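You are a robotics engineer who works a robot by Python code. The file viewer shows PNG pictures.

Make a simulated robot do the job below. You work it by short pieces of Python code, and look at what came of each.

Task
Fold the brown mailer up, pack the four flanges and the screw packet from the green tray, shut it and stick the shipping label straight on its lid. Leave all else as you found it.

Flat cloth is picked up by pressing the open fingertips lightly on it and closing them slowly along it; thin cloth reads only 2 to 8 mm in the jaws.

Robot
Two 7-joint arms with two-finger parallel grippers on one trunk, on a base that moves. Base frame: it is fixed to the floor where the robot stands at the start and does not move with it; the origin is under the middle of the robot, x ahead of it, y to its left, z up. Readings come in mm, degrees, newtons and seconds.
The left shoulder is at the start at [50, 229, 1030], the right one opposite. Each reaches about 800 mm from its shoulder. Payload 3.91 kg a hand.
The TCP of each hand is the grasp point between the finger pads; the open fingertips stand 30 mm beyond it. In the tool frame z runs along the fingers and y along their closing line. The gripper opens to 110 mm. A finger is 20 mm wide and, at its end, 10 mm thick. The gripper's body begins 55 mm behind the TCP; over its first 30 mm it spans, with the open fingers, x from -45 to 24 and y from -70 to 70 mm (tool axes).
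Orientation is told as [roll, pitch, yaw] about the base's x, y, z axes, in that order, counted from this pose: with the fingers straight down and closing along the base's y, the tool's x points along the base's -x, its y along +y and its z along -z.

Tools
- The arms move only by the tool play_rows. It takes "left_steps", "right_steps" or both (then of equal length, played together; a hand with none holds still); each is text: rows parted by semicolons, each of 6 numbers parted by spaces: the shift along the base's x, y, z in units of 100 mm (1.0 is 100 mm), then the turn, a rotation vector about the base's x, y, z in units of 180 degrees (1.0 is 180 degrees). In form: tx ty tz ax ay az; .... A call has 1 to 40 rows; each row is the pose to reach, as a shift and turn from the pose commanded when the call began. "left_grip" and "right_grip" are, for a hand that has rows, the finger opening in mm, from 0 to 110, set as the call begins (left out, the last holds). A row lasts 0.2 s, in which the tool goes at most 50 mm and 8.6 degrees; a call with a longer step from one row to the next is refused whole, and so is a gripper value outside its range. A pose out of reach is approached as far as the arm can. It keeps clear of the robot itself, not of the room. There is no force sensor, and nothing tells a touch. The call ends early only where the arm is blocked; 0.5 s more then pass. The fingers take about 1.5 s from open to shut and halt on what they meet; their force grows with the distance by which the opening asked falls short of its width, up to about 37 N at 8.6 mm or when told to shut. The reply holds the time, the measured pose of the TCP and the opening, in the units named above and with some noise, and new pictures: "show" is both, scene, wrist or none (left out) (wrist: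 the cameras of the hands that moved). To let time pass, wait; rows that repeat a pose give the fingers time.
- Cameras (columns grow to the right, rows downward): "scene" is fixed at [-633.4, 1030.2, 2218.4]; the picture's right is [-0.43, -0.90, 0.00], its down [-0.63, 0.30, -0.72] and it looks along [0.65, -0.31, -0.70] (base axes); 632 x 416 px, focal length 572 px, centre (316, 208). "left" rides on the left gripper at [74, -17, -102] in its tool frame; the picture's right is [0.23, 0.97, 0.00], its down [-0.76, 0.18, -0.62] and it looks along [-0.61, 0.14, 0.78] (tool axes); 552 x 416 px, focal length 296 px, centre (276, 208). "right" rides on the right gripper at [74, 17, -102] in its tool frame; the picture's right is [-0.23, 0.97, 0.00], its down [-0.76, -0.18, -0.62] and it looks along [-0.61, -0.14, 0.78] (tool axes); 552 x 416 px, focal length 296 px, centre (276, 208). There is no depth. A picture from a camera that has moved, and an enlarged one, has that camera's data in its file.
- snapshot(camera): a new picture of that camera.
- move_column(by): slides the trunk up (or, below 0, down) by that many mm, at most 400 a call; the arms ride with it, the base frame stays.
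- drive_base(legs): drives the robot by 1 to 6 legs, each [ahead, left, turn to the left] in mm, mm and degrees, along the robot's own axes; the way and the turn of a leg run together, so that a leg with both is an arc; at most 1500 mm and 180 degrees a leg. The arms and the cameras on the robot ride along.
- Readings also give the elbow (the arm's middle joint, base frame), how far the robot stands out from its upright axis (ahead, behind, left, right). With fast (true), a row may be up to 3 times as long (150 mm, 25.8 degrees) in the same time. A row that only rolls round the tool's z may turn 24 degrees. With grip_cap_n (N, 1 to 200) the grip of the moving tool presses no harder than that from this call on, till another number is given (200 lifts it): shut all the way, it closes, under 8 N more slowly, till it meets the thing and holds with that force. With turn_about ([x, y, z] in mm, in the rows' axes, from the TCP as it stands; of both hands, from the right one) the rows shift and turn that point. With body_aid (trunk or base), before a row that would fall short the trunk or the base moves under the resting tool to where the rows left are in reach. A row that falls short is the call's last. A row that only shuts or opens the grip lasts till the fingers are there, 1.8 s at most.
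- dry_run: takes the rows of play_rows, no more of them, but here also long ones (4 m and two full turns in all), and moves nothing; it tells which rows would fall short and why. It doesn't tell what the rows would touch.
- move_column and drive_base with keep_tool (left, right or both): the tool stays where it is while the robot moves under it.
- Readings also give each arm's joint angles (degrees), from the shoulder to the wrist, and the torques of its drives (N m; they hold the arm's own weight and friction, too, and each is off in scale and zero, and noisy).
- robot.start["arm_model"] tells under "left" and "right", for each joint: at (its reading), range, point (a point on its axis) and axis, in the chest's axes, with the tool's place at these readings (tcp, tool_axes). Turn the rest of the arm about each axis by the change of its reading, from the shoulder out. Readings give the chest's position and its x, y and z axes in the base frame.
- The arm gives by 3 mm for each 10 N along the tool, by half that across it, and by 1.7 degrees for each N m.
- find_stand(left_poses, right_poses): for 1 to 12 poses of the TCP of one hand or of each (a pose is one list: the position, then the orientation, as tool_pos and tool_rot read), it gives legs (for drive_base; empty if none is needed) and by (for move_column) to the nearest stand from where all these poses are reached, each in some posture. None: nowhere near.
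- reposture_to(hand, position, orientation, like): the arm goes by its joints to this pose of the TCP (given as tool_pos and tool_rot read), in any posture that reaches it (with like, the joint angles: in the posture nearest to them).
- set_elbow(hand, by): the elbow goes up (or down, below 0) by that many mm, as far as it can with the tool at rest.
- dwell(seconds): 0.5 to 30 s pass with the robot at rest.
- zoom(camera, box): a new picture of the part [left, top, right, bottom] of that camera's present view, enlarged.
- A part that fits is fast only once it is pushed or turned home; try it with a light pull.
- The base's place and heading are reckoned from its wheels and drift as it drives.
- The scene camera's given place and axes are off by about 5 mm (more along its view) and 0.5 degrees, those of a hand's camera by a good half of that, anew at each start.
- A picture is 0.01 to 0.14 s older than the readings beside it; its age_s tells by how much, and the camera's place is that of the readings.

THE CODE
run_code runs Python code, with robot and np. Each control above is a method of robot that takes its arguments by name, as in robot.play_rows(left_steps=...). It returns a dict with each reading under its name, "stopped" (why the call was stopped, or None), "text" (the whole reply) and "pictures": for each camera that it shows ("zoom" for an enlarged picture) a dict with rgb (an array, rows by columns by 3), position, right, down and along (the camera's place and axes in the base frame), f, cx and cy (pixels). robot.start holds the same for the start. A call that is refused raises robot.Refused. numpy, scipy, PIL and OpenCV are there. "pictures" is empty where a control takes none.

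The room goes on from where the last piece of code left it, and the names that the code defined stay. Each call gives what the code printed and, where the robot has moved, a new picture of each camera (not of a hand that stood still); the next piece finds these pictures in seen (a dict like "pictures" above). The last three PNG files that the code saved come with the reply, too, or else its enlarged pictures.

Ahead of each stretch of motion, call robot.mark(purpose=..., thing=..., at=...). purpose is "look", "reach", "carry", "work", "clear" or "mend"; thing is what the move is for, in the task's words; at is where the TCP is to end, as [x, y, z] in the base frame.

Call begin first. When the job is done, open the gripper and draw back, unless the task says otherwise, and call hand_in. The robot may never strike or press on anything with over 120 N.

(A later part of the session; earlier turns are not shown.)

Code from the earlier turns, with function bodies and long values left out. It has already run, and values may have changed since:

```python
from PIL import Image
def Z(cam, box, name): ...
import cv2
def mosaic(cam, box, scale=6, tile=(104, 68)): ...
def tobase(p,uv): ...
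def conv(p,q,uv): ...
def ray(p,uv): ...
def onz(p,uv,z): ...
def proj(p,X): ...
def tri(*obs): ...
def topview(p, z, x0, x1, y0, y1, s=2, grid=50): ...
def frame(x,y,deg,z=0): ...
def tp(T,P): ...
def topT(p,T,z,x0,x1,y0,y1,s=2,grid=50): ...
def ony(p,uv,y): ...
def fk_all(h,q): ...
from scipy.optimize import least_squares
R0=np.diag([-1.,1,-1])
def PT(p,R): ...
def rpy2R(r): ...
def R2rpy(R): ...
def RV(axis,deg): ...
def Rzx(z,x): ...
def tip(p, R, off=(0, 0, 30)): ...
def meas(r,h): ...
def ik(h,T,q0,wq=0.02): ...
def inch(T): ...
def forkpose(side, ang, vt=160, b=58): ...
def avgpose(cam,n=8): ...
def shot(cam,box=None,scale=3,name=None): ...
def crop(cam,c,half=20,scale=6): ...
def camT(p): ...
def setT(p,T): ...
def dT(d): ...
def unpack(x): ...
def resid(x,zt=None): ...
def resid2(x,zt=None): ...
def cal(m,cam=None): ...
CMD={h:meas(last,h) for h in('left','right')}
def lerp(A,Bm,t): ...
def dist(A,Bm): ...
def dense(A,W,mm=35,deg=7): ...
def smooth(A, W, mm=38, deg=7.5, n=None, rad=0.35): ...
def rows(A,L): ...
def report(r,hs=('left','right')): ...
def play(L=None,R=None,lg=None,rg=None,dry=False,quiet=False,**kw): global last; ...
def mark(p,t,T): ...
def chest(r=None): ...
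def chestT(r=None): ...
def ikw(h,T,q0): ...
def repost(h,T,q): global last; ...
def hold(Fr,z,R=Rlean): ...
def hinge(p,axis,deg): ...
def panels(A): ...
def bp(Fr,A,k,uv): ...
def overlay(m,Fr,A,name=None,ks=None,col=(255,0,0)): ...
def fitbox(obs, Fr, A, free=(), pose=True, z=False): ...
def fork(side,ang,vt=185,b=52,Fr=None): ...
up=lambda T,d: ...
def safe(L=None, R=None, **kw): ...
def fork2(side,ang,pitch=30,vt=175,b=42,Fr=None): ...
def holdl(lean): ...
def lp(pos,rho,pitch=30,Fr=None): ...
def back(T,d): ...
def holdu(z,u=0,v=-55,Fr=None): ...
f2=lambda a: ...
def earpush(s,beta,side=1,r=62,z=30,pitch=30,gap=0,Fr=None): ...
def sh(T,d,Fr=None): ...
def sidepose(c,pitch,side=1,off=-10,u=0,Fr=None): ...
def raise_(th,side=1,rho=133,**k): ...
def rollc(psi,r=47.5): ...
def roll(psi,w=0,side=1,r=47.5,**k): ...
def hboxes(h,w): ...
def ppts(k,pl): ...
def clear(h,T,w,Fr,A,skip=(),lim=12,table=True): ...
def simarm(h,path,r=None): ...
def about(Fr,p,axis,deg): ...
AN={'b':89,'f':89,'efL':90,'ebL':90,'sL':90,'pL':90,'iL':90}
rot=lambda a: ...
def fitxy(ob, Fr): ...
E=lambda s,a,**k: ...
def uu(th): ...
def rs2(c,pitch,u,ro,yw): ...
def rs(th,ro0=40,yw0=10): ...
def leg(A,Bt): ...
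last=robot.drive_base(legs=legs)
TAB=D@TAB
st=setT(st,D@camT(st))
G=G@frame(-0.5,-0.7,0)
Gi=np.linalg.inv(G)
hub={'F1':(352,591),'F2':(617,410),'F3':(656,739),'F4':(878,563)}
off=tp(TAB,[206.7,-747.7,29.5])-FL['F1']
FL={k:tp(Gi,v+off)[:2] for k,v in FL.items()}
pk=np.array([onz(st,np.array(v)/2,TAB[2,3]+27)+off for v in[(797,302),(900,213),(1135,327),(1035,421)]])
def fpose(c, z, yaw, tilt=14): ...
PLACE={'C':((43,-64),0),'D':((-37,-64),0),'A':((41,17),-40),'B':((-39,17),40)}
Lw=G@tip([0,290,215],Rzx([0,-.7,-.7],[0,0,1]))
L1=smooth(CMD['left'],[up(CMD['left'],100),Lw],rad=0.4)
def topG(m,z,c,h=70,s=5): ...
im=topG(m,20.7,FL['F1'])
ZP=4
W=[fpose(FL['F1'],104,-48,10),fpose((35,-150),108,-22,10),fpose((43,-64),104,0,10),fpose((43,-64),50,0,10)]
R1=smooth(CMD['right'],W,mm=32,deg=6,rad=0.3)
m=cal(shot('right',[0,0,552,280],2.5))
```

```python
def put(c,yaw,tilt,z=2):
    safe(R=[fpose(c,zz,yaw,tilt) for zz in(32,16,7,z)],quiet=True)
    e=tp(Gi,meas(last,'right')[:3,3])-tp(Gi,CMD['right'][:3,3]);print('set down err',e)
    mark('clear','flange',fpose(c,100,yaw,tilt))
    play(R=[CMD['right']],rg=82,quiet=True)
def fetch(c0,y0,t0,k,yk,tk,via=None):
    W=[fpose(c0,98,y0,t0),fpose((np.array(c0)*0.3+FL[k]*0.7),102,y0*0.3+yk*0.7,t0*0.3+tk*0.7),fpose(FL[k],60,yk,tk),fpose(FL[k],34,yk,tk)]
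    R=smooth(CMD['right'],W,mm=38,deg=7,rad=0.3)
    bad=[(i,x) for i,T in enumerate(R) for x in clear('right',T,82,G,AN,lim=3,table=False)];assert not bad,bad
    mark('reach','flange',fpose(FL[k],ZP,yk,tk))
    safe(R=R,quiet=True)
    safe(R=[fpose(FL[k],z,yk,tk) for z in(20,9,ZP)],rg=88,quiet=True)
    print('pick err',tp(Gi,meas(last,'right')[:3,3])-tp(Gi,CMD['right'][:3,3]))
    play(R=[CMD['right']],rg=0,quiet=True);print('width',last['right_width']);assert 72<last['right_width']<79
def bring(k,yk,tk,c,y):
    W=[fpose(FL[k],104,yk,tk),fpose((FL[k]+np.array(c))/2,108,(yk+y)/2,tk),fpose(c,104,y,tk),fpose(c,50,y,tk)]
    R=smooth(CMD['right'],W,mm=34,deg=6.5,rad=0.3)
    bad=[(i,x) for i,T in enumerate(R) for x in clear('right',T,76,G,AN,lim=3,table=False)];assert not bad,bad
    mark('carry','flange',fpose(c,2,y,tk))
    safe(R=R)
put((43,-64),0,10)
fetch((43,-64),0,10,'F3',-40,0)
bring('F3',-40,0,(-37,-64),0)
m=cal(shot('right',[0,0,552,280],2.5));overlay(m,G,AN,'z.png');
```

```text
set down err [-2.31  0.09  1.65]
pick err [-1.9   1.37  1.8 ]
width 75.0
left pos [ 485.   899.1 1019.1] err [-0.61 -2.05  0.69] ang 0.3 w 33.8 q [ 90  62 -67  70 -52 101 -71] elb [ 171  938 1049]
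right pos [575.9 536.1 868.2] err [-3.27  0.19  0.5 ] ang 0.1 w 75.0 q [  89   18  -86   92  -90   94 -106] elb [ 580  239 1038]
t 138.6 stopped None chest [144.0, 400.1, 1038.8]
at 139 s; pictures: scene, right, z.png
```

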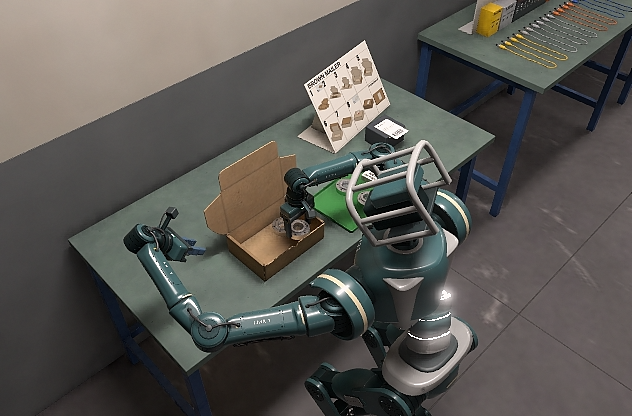

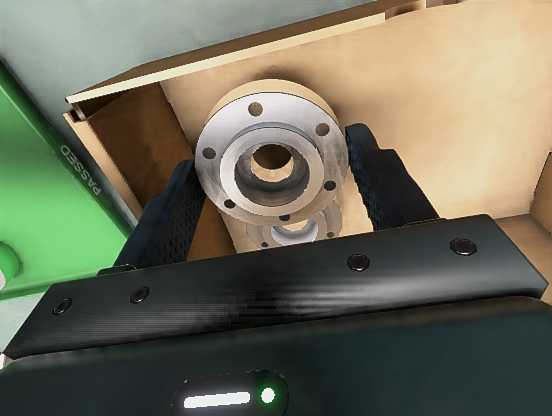

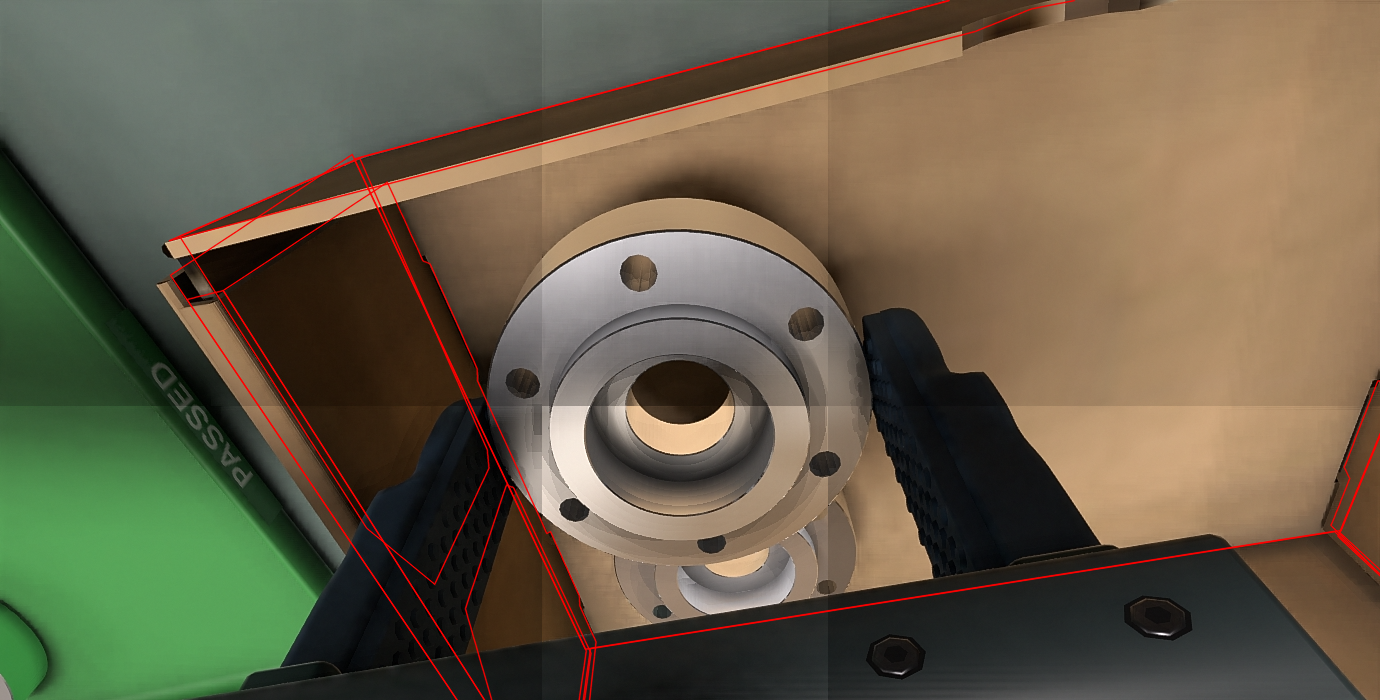

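```python
CMD['right']=PT(CMD['right'][:3,3]+[-2.1,0.2,0.5],CMD['right'][:3,:3]);CMD['left']=PT(CMD['left'][:3,3]+[-0.6,-2.0,0.6],CMD['left'][:3,:3])
def circ(m,pts,z):
    X=np.array([tp(Gi,onz(m,p,G[2,3]+z))[:2] for p in pts]);s=least_squares(lambda x:np.linalg.norm(X-x[:2],axis=1)-x[2],[*X.mean(0),30]);return s.x
print('held',circ(m,[(638,273),(805,324),(825,464),(711,544),(574,510),(522,383)],66.5),tp(Gi,tp(meas(last,'right'),[0,0,23])))
print('C holes',[tp(Gi,onz(m,p,G[2,3]+19.7)) for p in[(661,611),(826,587)]])
put((-37.5,-64),0,0)
fetch((-37.5,-64),0,0,'F2',-40,14)
bring('F2',-40,14,(41.5,17),-40)
m=cal(shot('right',[0,0,552,280],2.5));overlay(m,G,AN,'z.png');
s9=cal(shot('scene',[215,170,335,290],6));Image.fromarray(topT(s9,G,19.7,-110,110,-150,150,s=3,grid=20)).save('z2.png')
```

```text
held [-39.04 -64.17  31.24] [-40.01 -62.74  63.  ]
C holes [array([ 56.36, -93.79,  19.7 ]), array([ 57.6 , -39.32,  19.7 ])]
set down err [-0.57 -0.69  2.8 ]
pick err [0.35 0.29 1.58]
width 75.2
left pos [ 485.   899.  1019.1] err [-0.01 -0.15  0.09] ang 0.3 w 33.8 q [ 91  61 -67  69 -52 102 -70] elb [ 174  938 1046]
right pos [620.7 640.1 865.3] err [ 0.69 -0.68 -1.72] ang 0.2 w 75.2 q [  92   -6  -90   61 -102   95  -74] elb [ 539  359 1046]
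t 149.5 stopped None chest [143.6, 400.9, 1033.6]
at 149 s; pictures: scene, right, z.png, z2.png
```

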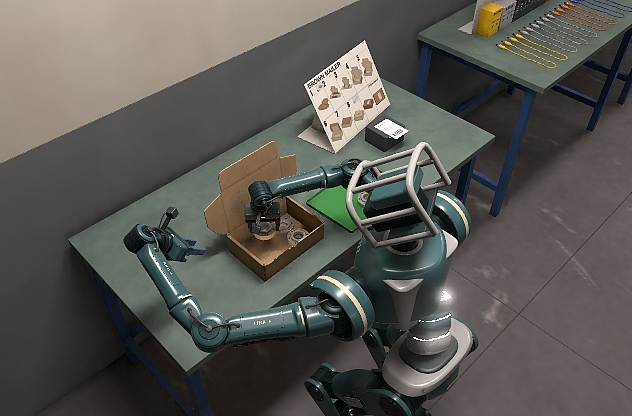

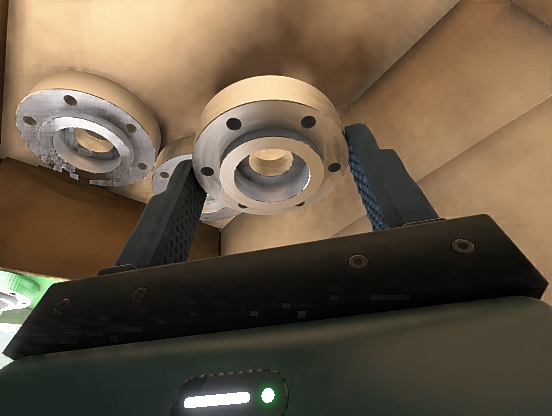

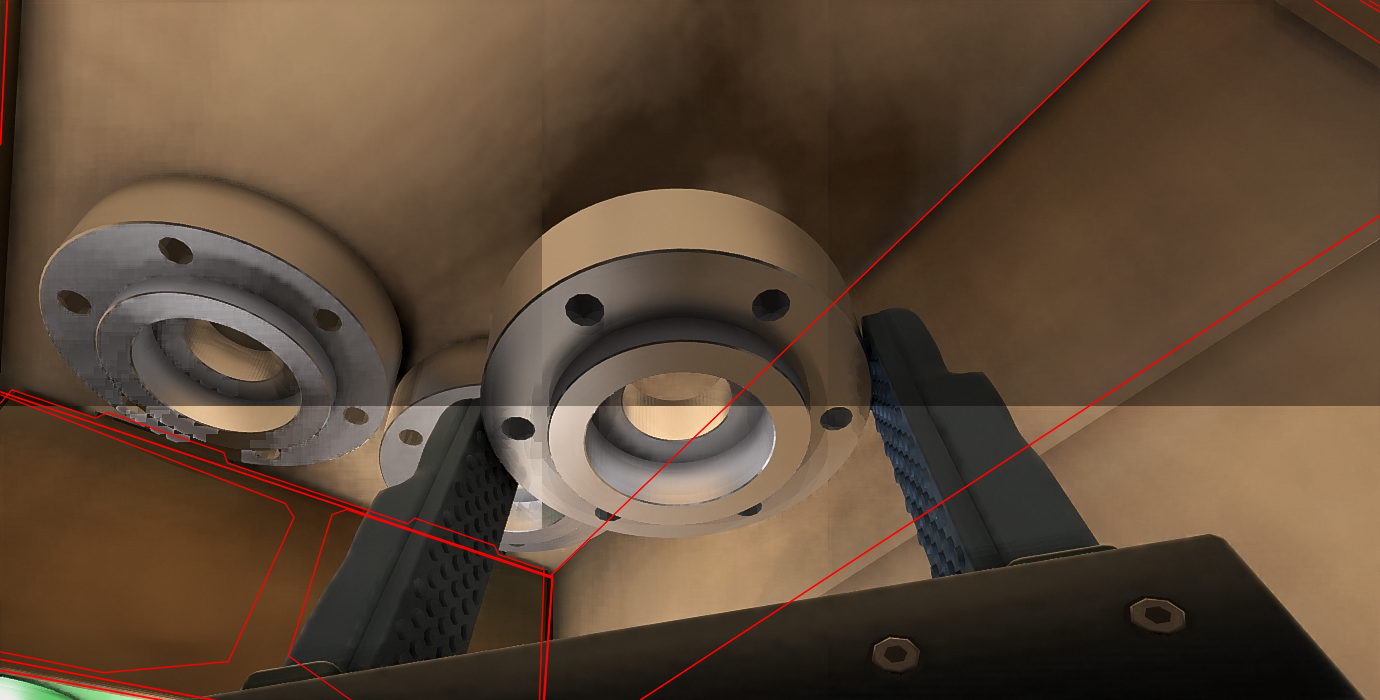

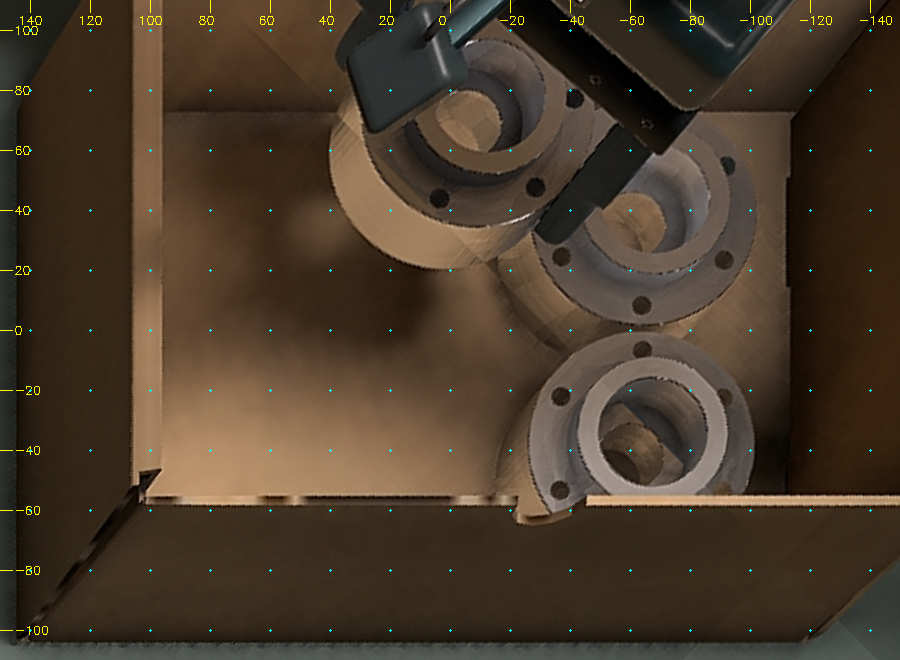

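```python
put((41.5,17.5),-40,14,z=3)
fetch((41.5,17.5),-40,14,'F4',0,0)
bring('F4',0,0,(-39,17.5),40)
m=cal(shot('right',[0,0,552,280],2.5));overlay(m,G,AN,'z.png');
s9=cal(shot('scene',[215,170,335,290],6));Image.fromarray(topT(s9,G,19.7,-110,110,-150,150,s=3,grid=20)).save('z2.png')
```

```text
set down err [0.62 0.04 1.38]
pick err [-0.86 -0.3   0.6 ]
width 74.8
left pos [ 485.   899.1 1019. ] err [-0.01 -0.05 -0.01] ang 0.3 w 33.8 q [ 91  62 -68  69 -52 101 -71] elb [ 172  937 1046]
right pos [551.9 610.6 869.1] err [ 2.48 -1.21  1.4 ] ang 0.2 w 74.8 q [  89    4  -84   79  -92   96 -144] elb [ 558  312 1028]
t 160.4 stopped None chest [143.0, 401.4, 1036.5]
at 160 s; pictures: scene, right, z.png, z2.png
```

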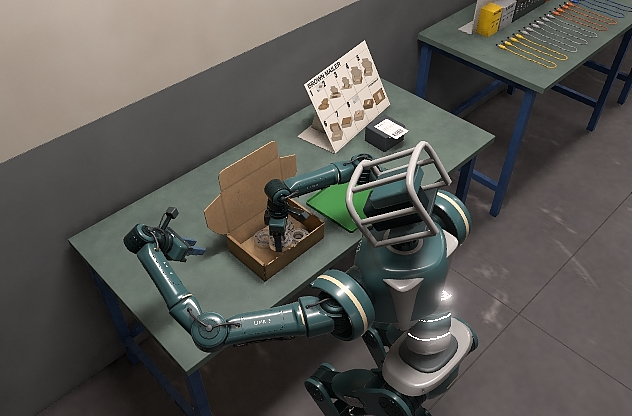

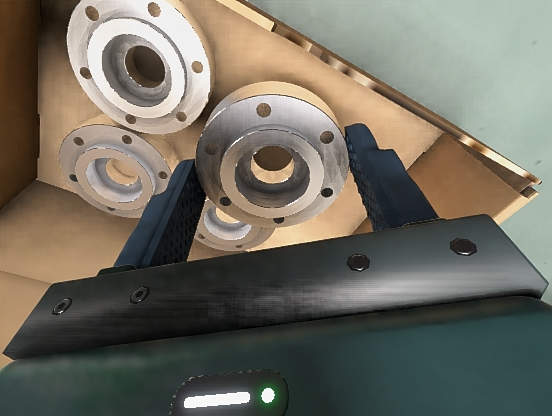

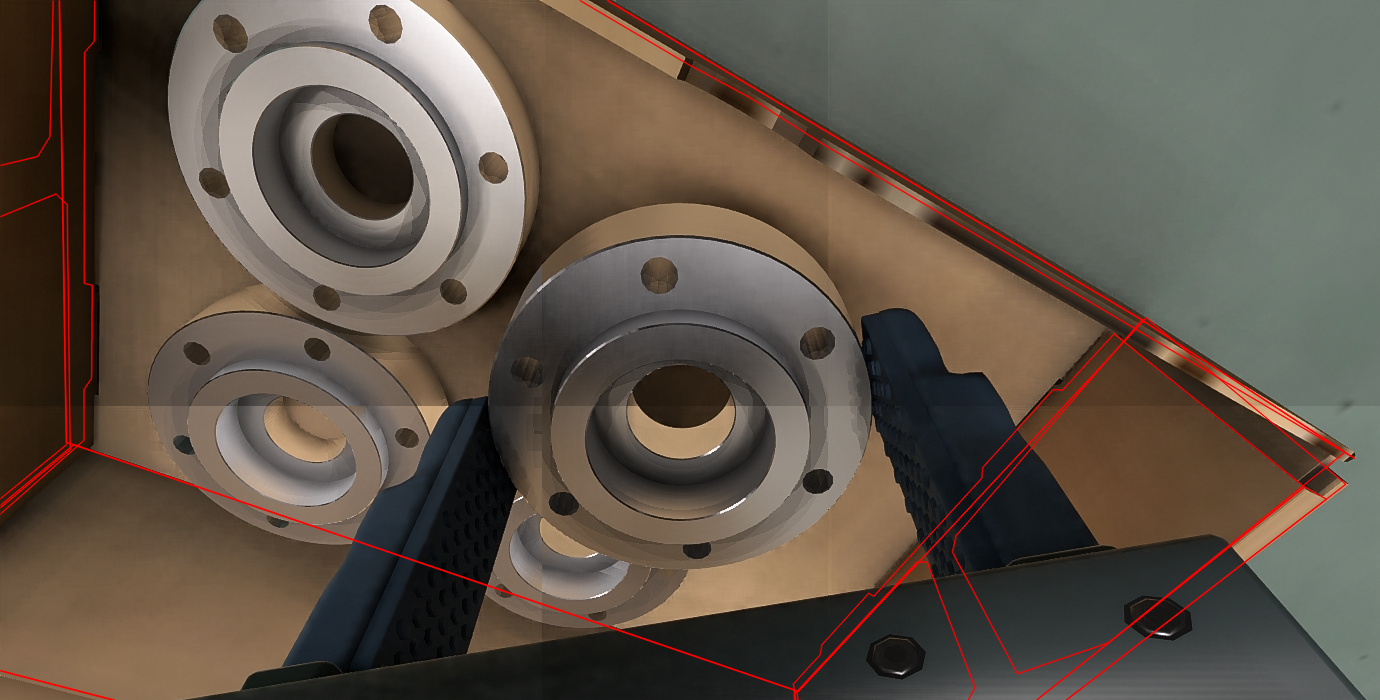

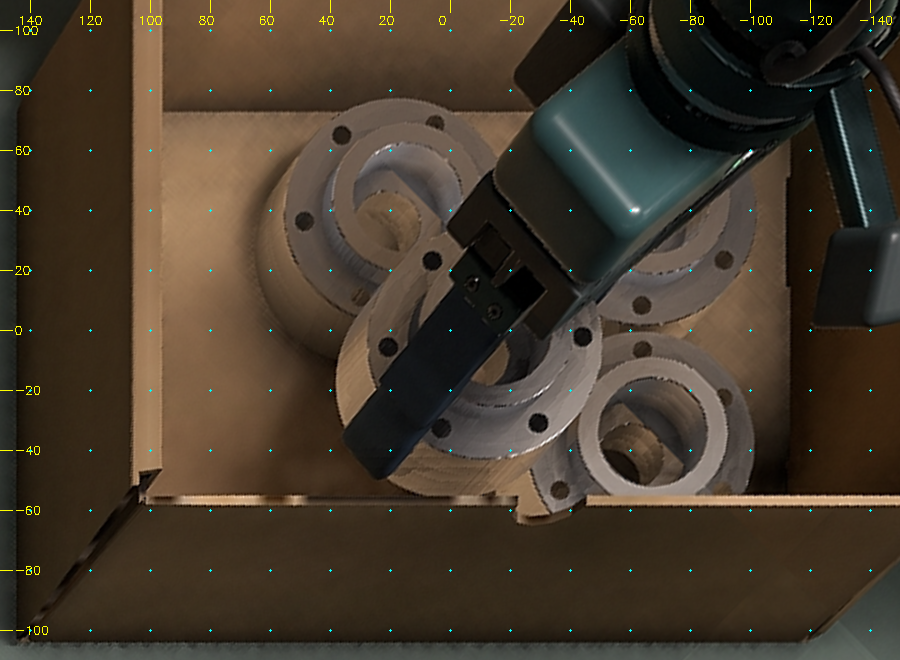

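```python
put((-40.5,17.5),40,0,z=3)
PK=tp(Gi,pk).mean(0)[:2];print(PK)
W=[fpose((-40.5,17.5),98,40,0),fpose((-30,-330),104,-50,0),fpose(PK,75,-83.5,0),fpose(PK,50,-83.5,0)]
R1=smooth(CMD['right'],W,mm=40,deg=7.8,rad=0.3)
print(len(R1),[(i,x) for i,T in enumerate(R1) for x in clear('right',T,82,G,AN,lim=4,table=False)])
mark('reach','screw packet',fpose(PK,4,-83.5,0))
safe(R=R1[:4],quiet=True)
safe(R=R1[4:],rg=104)
m=cal(shot('right',[0,0,552,280],2.5,'z.png'))
Image.fromarray(topG(m,24.7,PK,80,4)).save('z2.png')
s9=cal(shot('scene',[215,170,335,290],6));Image.fromarray(topT(s9,G,19.7,-110,110,-150,150,s=3,grid=20)).save('z3.png')
```

```text
set down err [ 0.72 -1.22  0.9 ]
[ -22.11 -479.07]
20 []
left pos [ 485.3  899.2 1019.5] err [0.29 0.05 0.49] ang 0.3 w 33.8 q [ 92  62 -69  69 -52 101 -71] elb [ 173  937 1046]
right pos [734.6 151.6 868.1] err [-0.53  0.64  0.4 ] ang 0.1 w 103.9 q [ 86  70 -80  88 -92  96 -78] elb [ 486  -17 1031]
t 168.2 stopped None chest [143.2, 401.5, 1036.6]
at 168 s; pictures: scene, right, z.png, z2.png, z3.png
```

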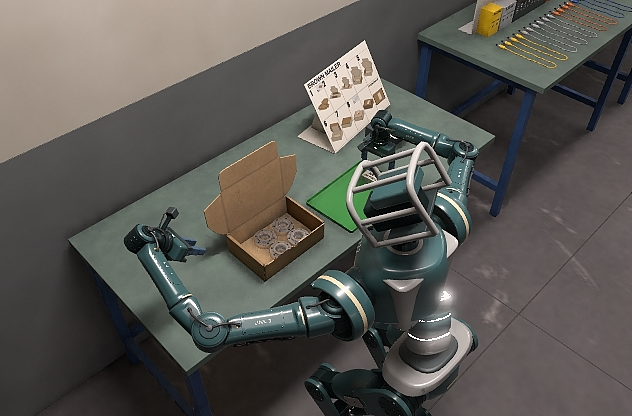

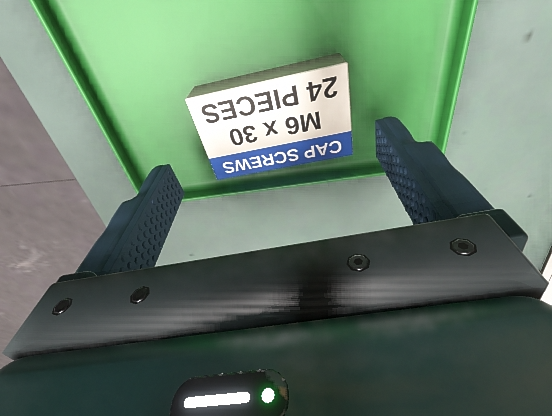

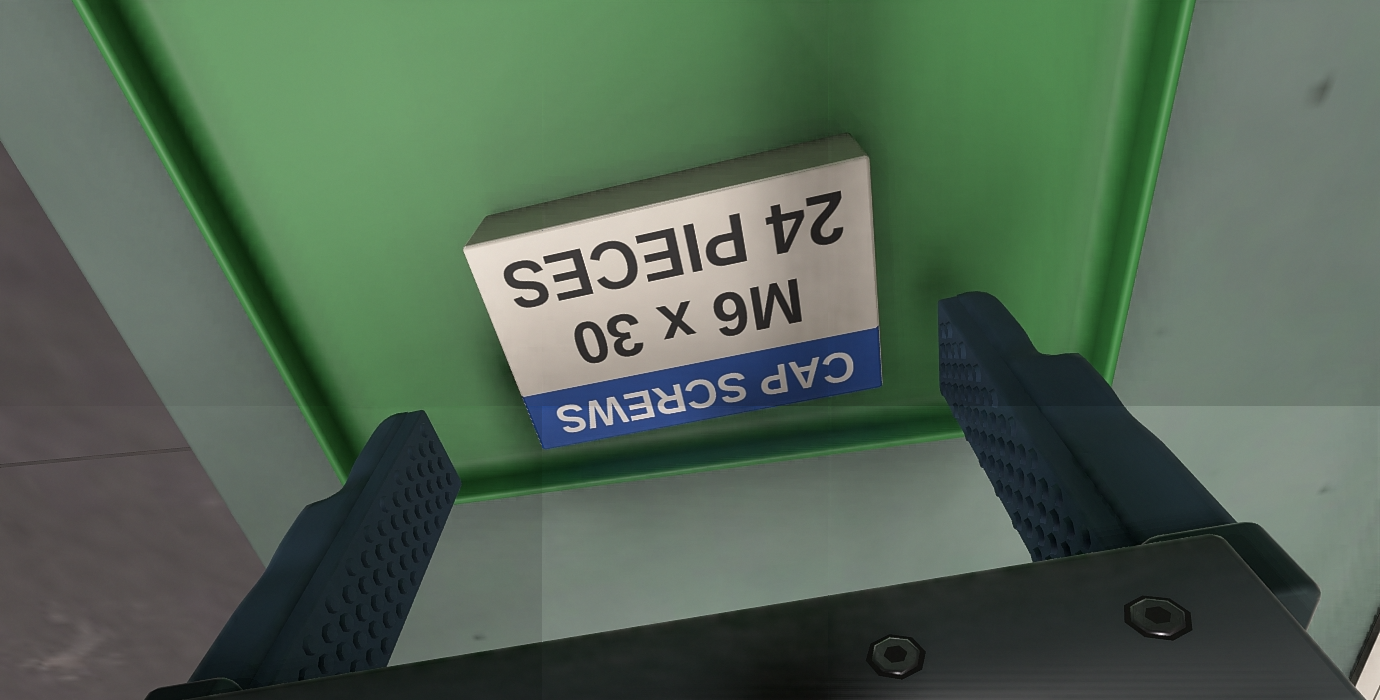

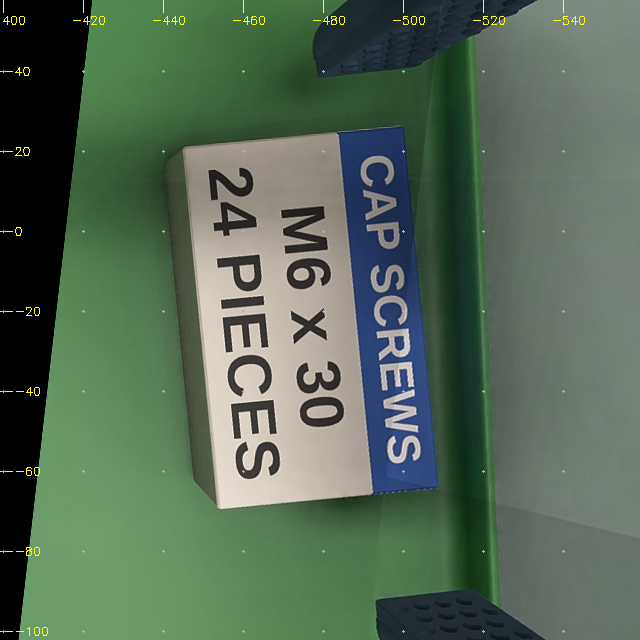

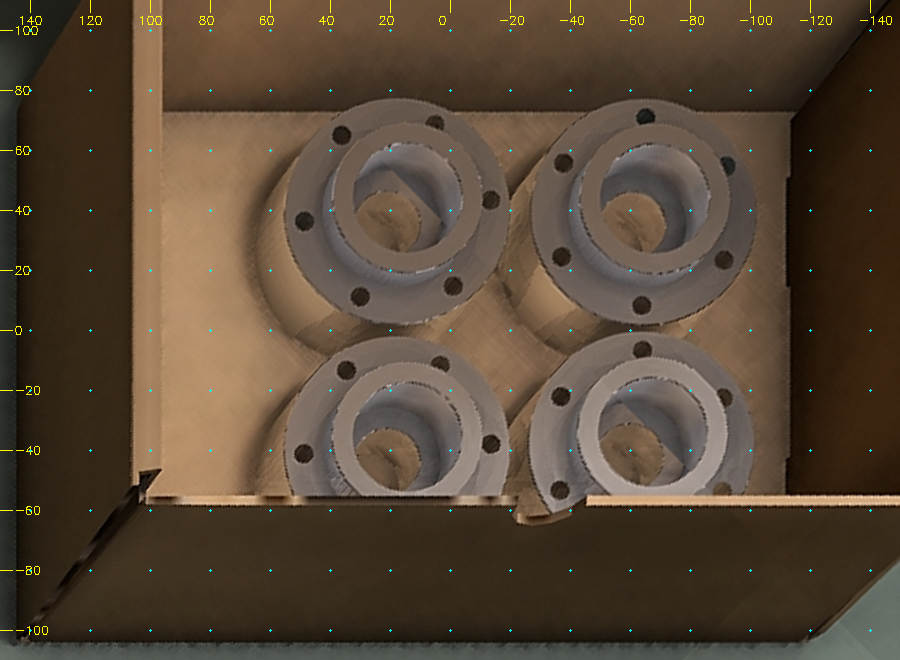

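```python
PK=np.array([-21.5,-476.8]);yk=-84.6
safe(R=[fpose(PK,z,yk,0) for z in(36,20,9,4)],quiet=True)
play(R=[CMD['right']],rg=0,quiet=True);print(last['right_width']);assert 85<last['right_width']<93
c=(0,87)
W=[fpose(PK,106,yk,0),fpose((-10,-200),110,-88,0),fpose(c,104,-90,0),fpose(c,48,-90,0)]
R1=smooth(CMD['right'],W,mm=38,rad=0.4)
print(len(R1),[(i,x) for i,T in enumerate(R1) for x in clear('right',T,90,G,AN,lim=6,table=False)])
mark('carry','screw packet',fpose(c,3,-90,0))
safe(R=R1)
m=cal(shot('right',[0,0,552,280],2.5));overlay(m,G,AN,'z.png');
Image.fromarray(topG(m,48-3+23.7,c,80,4)).save('z2.png')
```

```text
89.3
20 []
left pos [ 484.9  899.1 1019. ] err [-0.11 -0.05 -0.01] ang 0.3 w 33.8 q [ 91  62 -68  69 -52 101 -71] elb [ 171  938 1043]
right pos [561.9 690.7 866.4] err [-0.4   0.24  0.7 ] ang 0.2 w 89.3 q [ 90 -14 -86  51 -92  94 -25] elb [ 514  394 1040]
t 174.9 stopped None chest [144.1, 403.7, 1035.8]
at 175 s; pictures: scene, right, z.png, z2.png
```

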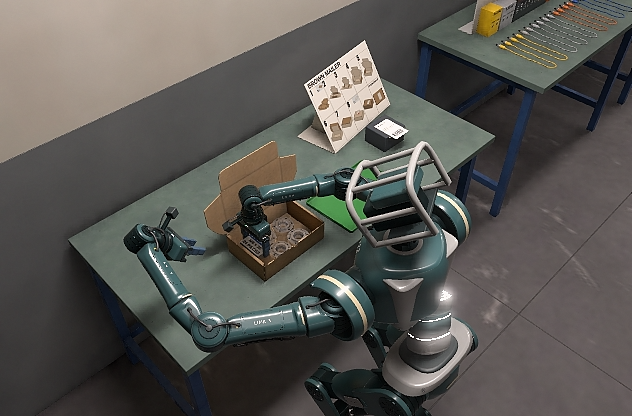

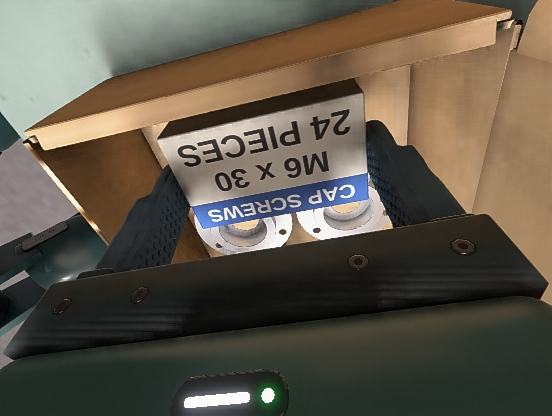

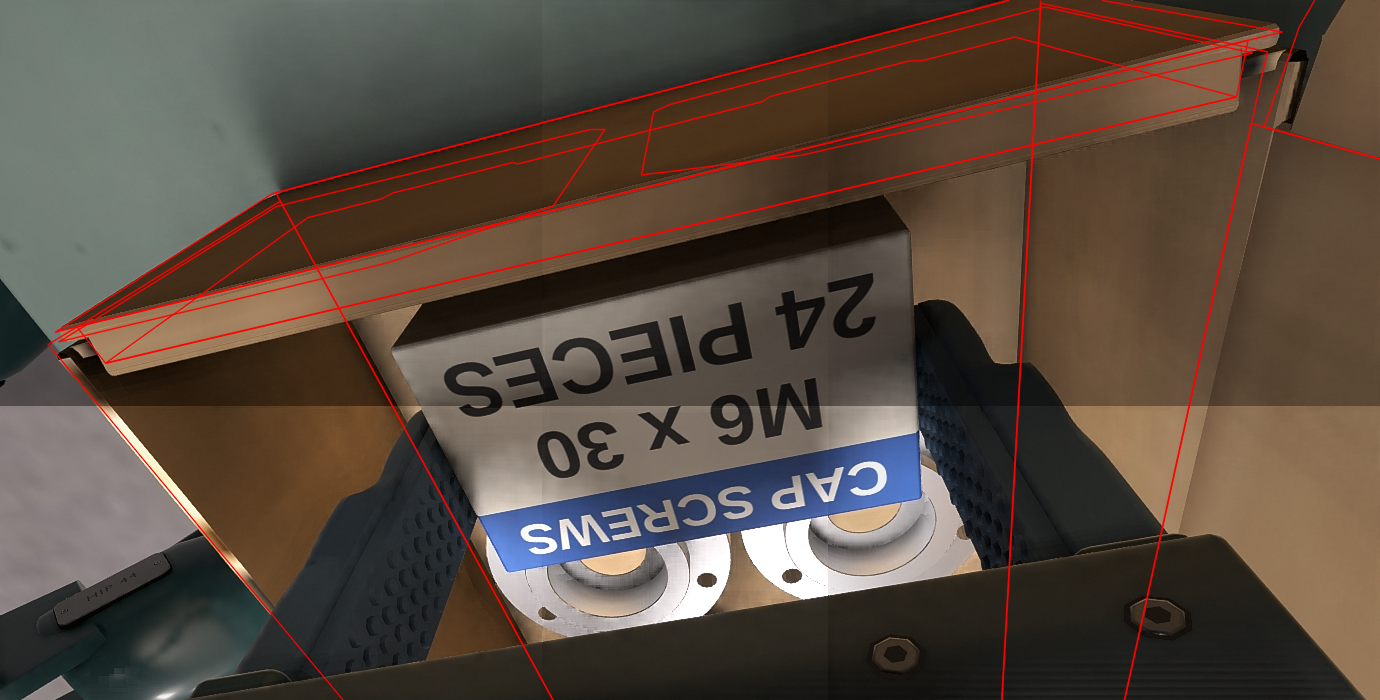

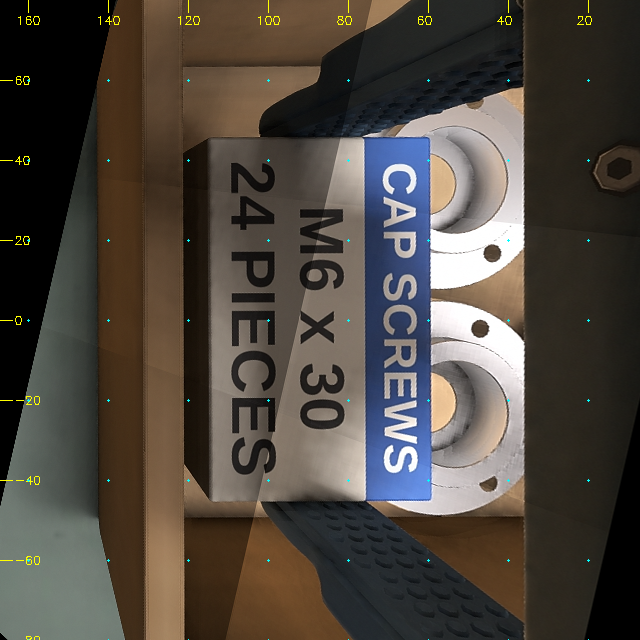

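```python
c=(0,86.5)
safe(R=[fpose(c,zz,-90,0) for zz in(32,16,7,3)])
mark('clear','screw packet',fpose(c,100,-90,0))
play(R=[CMD['right']],rg=100,quiet=True)
def dpose(side,alpha,beta,a=110,d=46,th=40,backoff=0,Fr=None):
    # pinch on a dust flap; alpha: lid above shut (90 upright), beta: flap angle; th: hand's lean from the lid's length
    A=dict(AN);A['lid']=90-alpha;k='dL' if side>0 else 'dR';A[k]=beta
    M=panels(A)[k][0];t=np.radians(th)
    z=np.array([-np.cos(t),-side*np.sin(t),0]);x=np.array([np.sin(t),-side*np.cos(t),0])
    return back((G if Fr is None else Fr)@M@tip([168+a,side*(122.5+d),0],Rzx(z,x)),backoff)
def AA(alpha,beta,tuck=0): return dict(AN,lid=90-alpha,dL=beta,dR=beta,tuck=tuck)
for th,a,d in((40,110,46),(48,108,46),(55,108,44)):
    print('th',th)
    for al,be,tk in((94,0,0),(90,45,0),(80,90,0),(60,92,0),(45,92,0),(40,92,60),(40,92,104),(35,92,104)):
        print(al,be,tk,clear('left',dpose(1,al,be,a,d,th),2,G,AA(al,be,tk),skip=[('dL','tip'),('dL','shank')],lim=14),tp(Gi,tp(dpose(1,al,be,a,d,th),[0,0,-190])).round(0))
print('shoulders',tp(Gi@chestT(),[[50,229,0],[50,-229,0]]))
```

```text
left pos [ 485.   899.2 1018.9] err [-0.01  0.05 -0.11] ang 0.3 w 33.8 q [ 91  62 -68  69 -52 101 -71] elb [ 171  938 1043]
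right pos [562.7 691.1 821.5] err [0.23 1.11 0.8 ] ang 0.2 w 89.3 q [ 86 -14 -88  51 -94  90 -25] elb [ 515  392 1018]
t 175.9 stopped None chest [144.2, 403.7, 1035.7]
th 40
94 0 0 [] [109. 310. 356.]
90 45 0 [] [-43. 255. 357.]
80 90 0 [] [-143.  123.  320.]
60 92 0 [] [-212.  116.  226.]
45 92 0 [] [-240.  116.  143.]
40 92 60 [(14, 'f', 'bump')] [-244.  116.  114.]
40 92 104 [(4, 'tuck', 'shank+'), (13, 'tuck', 'shank-'), (14, 'f', 'bump')] [-244.  116.  114.]
35 92 104 [(4, 'tuck', 'shank+'), (9, 'iL', 'shank-'), (9, 'pL', 'shank-'), (9, 'sL', 'shank-')] [-246.  116.   85.]
th 48
94 0 0 [] [107. 332. 333.]
90 45 0 [] [-59. 271. 334.]
80 90 0 [] [-161.  122.  293.]
60 92 0 [] [-219.  115.  195.]
45 92 0 [(7, 'f', 'bump'), (8, 'efL', 'bump'), (12, 'sL', 'bump')] [-239.  115.  111.]
40 92 60 [(7, 'efL', 'bump'), (7, 'f', 'bump'), (8, 'f', 'rail'), (9, 'efL', 'rail')] [-241.  115.   82.]
40 92 104 [(7, 'efL', 'bump'), (7, 'f', 'bump'), (8, 'f', 'rail'), (9, 'efL', 'rail')] [-241.  115.   82.]
35 92 104 [(0, 'f', 'shank+'), (0, 'f', 'shank-'), (0, 'iL', 'shank-'), (0, 'pL', 'shank-')] [-240.  115.   53.]
th 55
94 0 0 [] [106. 347. 312.]
90 45 0 [] [-69. 281. 313.]
80 90 0 [] [-172.  123.  270.]
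60 92 0 [] [-222.  115.  169.]
45 92 0 [(0, 'efL', 'bump'), (0, 'f', 'bump'), (3, 'sL', 'bump'), (8, 'f', 'rail')] [-235.  115.   86.]
40 92 60 [(0, 'efL', 'bump'), (0, 'f', 'bump'), (1, 'sL', 'bump'), (2, 'f', 'rail')] [-234.  115.   57.]
40 92 104 [(0, 'efL', 'bump'), (0, 'f', 'bump'), (1, 'sL', 'bump'), (2, 'f', 'rail')] [-234.  115.   57.]
35 92 104 [(0, 'efL', 'bump'), (0, 'efL', 'knuckle-'), (0, 'efL', 'shank-'), (0, 'f', 'bump')] [-231.  115.   29.]
shoulders [[-442.69  189.82  253.6 ]
 [-439.49 -268.17  253.6 ]]
at 177 s; pictures: scene, right
```

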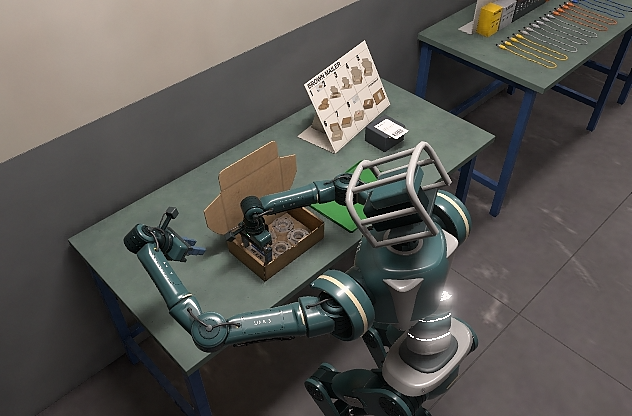

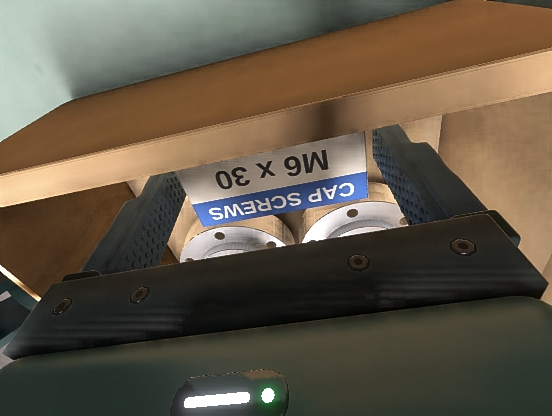

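```python
DP=dict(a=106,d=46,th=42)
seq=[(94.4,0,60),(94.4,0,0),(92,30,0),(88,60,0),(82,92,0),(65,92,0),(50,92,0),(42,92,0)]
def simq(h,path,q0,dz=0,dx=0):
    q=np.array(q0,float);C=up(chestT()@frame(dx,0,0),dz);o=[]
    for T in path:
        q,e=ik(h,np.linalg.inv(C)@T,q);o.append((q.round(0),round(e,1),tp(Gi@C,fk_all(h,q)[1][3]).round(0)))
    return o
for dz in (0,100,160):
    print('dz',dz)
    for h,s in(('left',1),('right',-1)):
        for o in simq(h,[dpose(s,a,b,backoff=k,**DP) for a,b,k in seq],[85,50,-65,60,-55,100,-70],dz): print(h,*o)
```

```text
dz 0
left [ 98.  31. -70.  33. -62. 107. -74.] 0.0 [-172.  335.  300.]
left [ 92.  34. -70.  47. -61.  98. -68.] 0.0 [-178.  351.  268.]
left [ 88.  54. -70.  88. -73.  72. -26.] 0.0 [-246.  430.  255.]
left [  87.   58.  -69.  114. -104.   68.   26.] 0.0 [-265.  444.  251.]
left [  86.   45.  -73.  125. -133.   92.   74.] 0.0 [-212.  398.  245.]
left [  78.   49.  -81.  138. -162.   92.   85.] 0.0 [-231.  413.  212.]
left [ 126.   16. -145.  140. -162.   97.  148.] 25.2 [-189.  265.  416.]
left [ 118.    8. -145.  138. -162.  111.  153.] 45.0 [-163.  223.  385.]
right [ 96.  31. -69.  46. -61.  99. -62.] 0.0 [-164. -408.  290.]
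right [ 91.  31. -70.  55. -62.  91. -59.] 0.0 [-163. -409.  263.]
right [ 89.  47. -71.  92. -79.  69. -14.] 0.0 [-211. -479.  256.]
right [  88.   47.  -71.  114. -111.   72.   38.] 0.0 [-211. -479.  254.]
right [  89.   31.  -76.  119. -135.   99.   82.] 0.0 [-162. -409.  254.]
right [  84.   32.  -87.  132. -161.  102.   93.] 0.0 [-167. -414.  227.]
right [ 116.   12. -134.  134. -162.  103.  141.] 0.0 [-157. -314.  374.]
right [ 115.   -1. -145.  132. -162.  111.  156.] 0.0 [-153. -247.  371.]
dz 100
left [ 86.  36. -70.  43. -63.  98. -77.] 0.0 [-183.  360.  344.]
left [ 81.  37. -70.  51. -63.  90. -74.] 0.0 [-186.  361.  319.]
left [ 76.  56. -71.  91. -77.  62. -30.] 0.0 [-258.  436.  314.]
left [  69.   59.  -67.  116. -117.   60.   27.] 0.0 [-278.  447.  298.]
left [  64.   45.  -68.  126. -152.   89.   72.] 0.0 [-231.  395.  257.]
left [ 118.   22. -145.  133. -162.   81.  140.] 14.7 [-180.  299.  478.]
left [ 107.    8. -145.  130. -162.  105.  151.] 57.6 [-143.  222.  430.]
left [ 102.    3. -145.  125. -162.  113.  154.] 79.5 [-136.  198.  402.]
right [ 85.  35. -70.  54. -63.  90. -66.] 0.0 [-173. -427.  337.]
right [ 80.  33. -71.  59. -64.  83. -64.] 0.0 [-170. -419.  315.]
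right [ 77.  48. -72.  95. -85.  60. -17.] 0.0 [-222. -485.  309.]
right [  70.   47.  -68.  116. -126.   67.   39.] 0.0 [-224. -480.  283.]
right [  66.   30.  -72.  120. -156.   97.   77.] 0.0 [-181. -405.  248.]
right [ 103.   21. -127.  128. -162.   91.  128.] 0.0 [-148. -361.  407.]
right [ 104.   -1. -145.  124. -162.  106.  154.] 14.6 [-136. -247.  414.]
right [  99.   -5. -145.  119. -162.  113.  155.] 38.6 [-133. -227.  387.]
dz 160
left [ 80.  37. -71.  44. -63.  93. -81.] 0.0 [-187.  362.  377.]
left [ 75.  36. -71.  49. -64.  85. -79.] 0.0 [-188.  356.  353.]
left [ 69.  55. -72.  90. -79.  56. -34.] 0.0 [-261.  434.  351.]
left [  57.   58.  -64.  114. -126.   55.   27.] 0.0 [-287.  443.  323.]
left [  54.   44.  -69.  123. -162.   83.   73.] 0.0 [-249.  393.  279.]
left [ 109.   17. -145.  126. -162.   84.  143.] 34.7 [-154.  270.  494.]
left [  98.    5. -145.  121. -162.  107.  152.] 77.5 [-133.  206.  438.]
left [  93.    1. -145.  116. -162.  113.  154.] 100.7 [-132.  186.  411.]
right [ 79.  35. -71.  55. -64.  85. -70.] 0.0 [-177. -429.  370.]
right [ 75.  32. -72.  57. -65.  79. -69.] 0.0 [-174. -415.  348.]
right [ 70.  48. -73.  94. -89.  54. -20.] 0.0 [-227. -483.  342.]
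right [  58.   46.  -65.  115. -135.   64.   37.] 0.0 [-238. -475.  299.]
right [  63.   31.  -80.  118. -162.   90.   82.] 0.0 [-191. -411.  293.]
right [ 104.    8. -142.  122. -162.   88.  146.] 0.0 [-136. -295.  474.]
right [  95.   -4. -145.  115. -162.  107.  153.] 37.0 [-131. -235.  423.]
right [  90.   -7. -145.  110. -162.  113.  154.] 62.4 [-134. -217.  397.]
at 177 s; pictures: none, as the robot has not moved
```

```python
def dp(side,alpha,beta,pitch=0,a=108,d=40,backoff=0): return dpose(side,alpha,beta,a,d,alpha-pitch,backoff)
def seqfor(s,p0=14,pe=0):
    return [dp(s,94.4,0,p0,backoff=45),dp(s,94.4,0,p0)]+[dp(s,94.4-b/10,b,p0*max(0,1-b/40)) for b in np.arange(8,97,8)]+[dp(s,a,96,pe*(85-a)/43) for a in(78,70,62,54,47,42)]
for h,s,q0 in(('left',1,last['left_joint angles']),('right',-1,[70,50,-65,60,-40,95,-80])):
    for o in simq(h,seqfor(s),q0)[::2]: print(h,*o)
Rout=[fpose(c,104,-90,0),fpose((-10,-60),130,-40,0),G@tip([10,-200,200],Rzx([0,.6,-.8],[-1,1,0]))]
play(L=seqfor(1),dry=True);play(R=Rout+seqfor(-1),dry=True);
```

```text
left [ 78.  38. -58.  36. -34.  98. -81.] 0.0 [-194.  371.  209.]
left [ 68.  48. -56.  63. -32.  75. -75.] 0.0 [-235.  409.  181.]
left [ 57.  60. -53.  88. -29.  46. -74.] 0.0 [-296.  451.  172.]
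left [ 46.  67. -49. 107. -28.  17. -76.] 0.0 [-338.  470.  170.]
left [ 60.  72. -69. 122. -19. -15. -83.] 0.0 [-342.  479.  202.]
left [ 61.  65. -73. 131. -14. -46. -92.] 0.0 [-312.  464.  187.]
left [ 60.  51. -74. 133. -17. -76. -97.] 0.0 [-259.  420.  154.]
left [ 59.  43. -75. 133. -22. -90. -98.] 0.0 [-237.  390.  134.]
left [ 55.  45. -78. 136. -27. -92. -95.] 0.0 [-250.  395.  122.]
left [ 51.  46. -81. 137. -33. -92. -92.] 0.0 [-263.  400.  112.]
right [ 74.  40. -59.  53. -33.  83. -76.] 0.0 [-196. -452.  194.]
right [ 68.  45. -58.  73. -34.  62. -71.] 0.0 [-220. -473.  175.]
right [ 60.  55. -58.  95. -36.  34. -67.] 0.0 [-268. -513.  168.]
right [ 62.  62. -69. 112. -40.   2. -63.] 0.0 [-291. -532.  185.]
right [ 77.  61. -89. 125. -19. -31. -81.] 0.0 [-274. -529.  217.]
right [ 77.  51. -91. 130. -15. -62. -88.] 0.0 [-233. -495.  205.]
right [ 75.  36. -90. 128. -15. -90. -91.] 0.0 [-185. -432.  184.]
right [  73.   28.  -90.  126.  -18. -104.  -91.] 0.0 [-169. -396.  170.]
right [  70.   28.  -93.  129.  -22. -107.  -89.] 0.0 [-174. -396.  155.]
right [  67.   29.  -97.  130.  -27. -108.  -86.] 0.0 [-181. -398.  140.]
left hand would fall short: row 11, 12, 13, 14, 15, 16, 17, 18, 19, 20 (row 11: the arm would meet the other arm; short by 8.0 mm and 6.0 degrees; another posture of the arm reaches the last pose; with body_aid the robot looks for a place from which the rows are in reach)
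every row is in reach
at 177 s; pictures: scene
```

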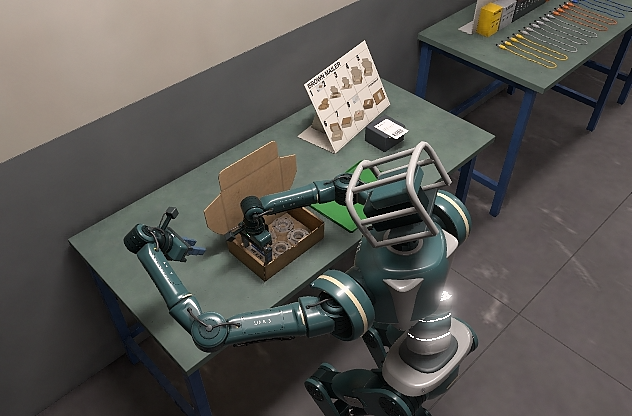

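```python
DA,DD=104,45
def dq(side,alpha,beta,pitch=0,backoff=0): return dpose(side,alpha,beta,DA,DD,alpha-pitch,backoff)
PL,PR=dq(1,94.4,0,16,38),dq(-1,94.4,0,16,38)
W=[fpose(c,108,-90,0),tip(tp(G,[-5,-110,150]),lerp(CMD['right'],PR,0.4)[:3,:3]),tip(tp(G,[25,-235,190]),lerp(CMD['right'],PR,0.85)[:3,:3]),back(PR,22),PR]
R1=smooth(CMD['right'],W,mm=36,deg=7,rad=0.3)
L1=smooth(CMD['left'],[back(PL,10),PL],n=12)
print(len(R1),[(i,x) for i,T in enumerate(R1) for x in clear('right',T,100 if i<5 else 60,G,AN,lim=8)],[(i,x) for i,T in enumerate(L1) for x in clear('left',T,34,G,AN,lim=8)])
def foldrows(s): return [dq(s,94.4-b/10,b,16*max(0,1-b/48)) for b in (3,9,16,23,30,37,44,51,58,65,72,79,86,92,96)]+[dq(s,a,96) for a in(80,74,67,60,53,47,42,39.5)]
play(L=[CMD['left']]*(len(R1)-12)+L1+[dq(1,94.4,0,16)]+foldrows(1)[::2],R=R1+[dq(-1,94.4,0,16)]+foldrows(-1)[::2],dry=True)
mark('reach','side flaps of the lid',PR)
safe(R=R1[:4],quiet=True)
safe(L=L1,R=R1[4:],lg=30,rg=30)
l9=cal(shot('left',[0,0,552,280],2));r9=cal(shot('right',[0,0,552,280],2))
Image.fromarray(np.vstack([overlay(l9,G,AN),overlay(r9,G,AN)])).save('z.png')
s9=cal(shot('scene',[170,115,350,290],5));overlay(s9,G,AN,'s9.png');
```

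```text
18 [] []
every row is in reach
left pos [605.1 864.8 978.8] err [0.53 2.4  0.77] ang 0.3 w 30.0 q [ 79  38 -61  35 -34  99 -82] elb [285 886 999]
right pos [765.7 423.6 978.3] err [0.99 1.19 0.27] ang 0.2 w 29.6 q [ 69  36 -45  53 -47  88 -71] elb [561 135 956]
t 181.3 stopped None chest [144.1, 403.6, 1035.7]
at 181 s; pictures: scene, right, left, z.png, s9.png
```

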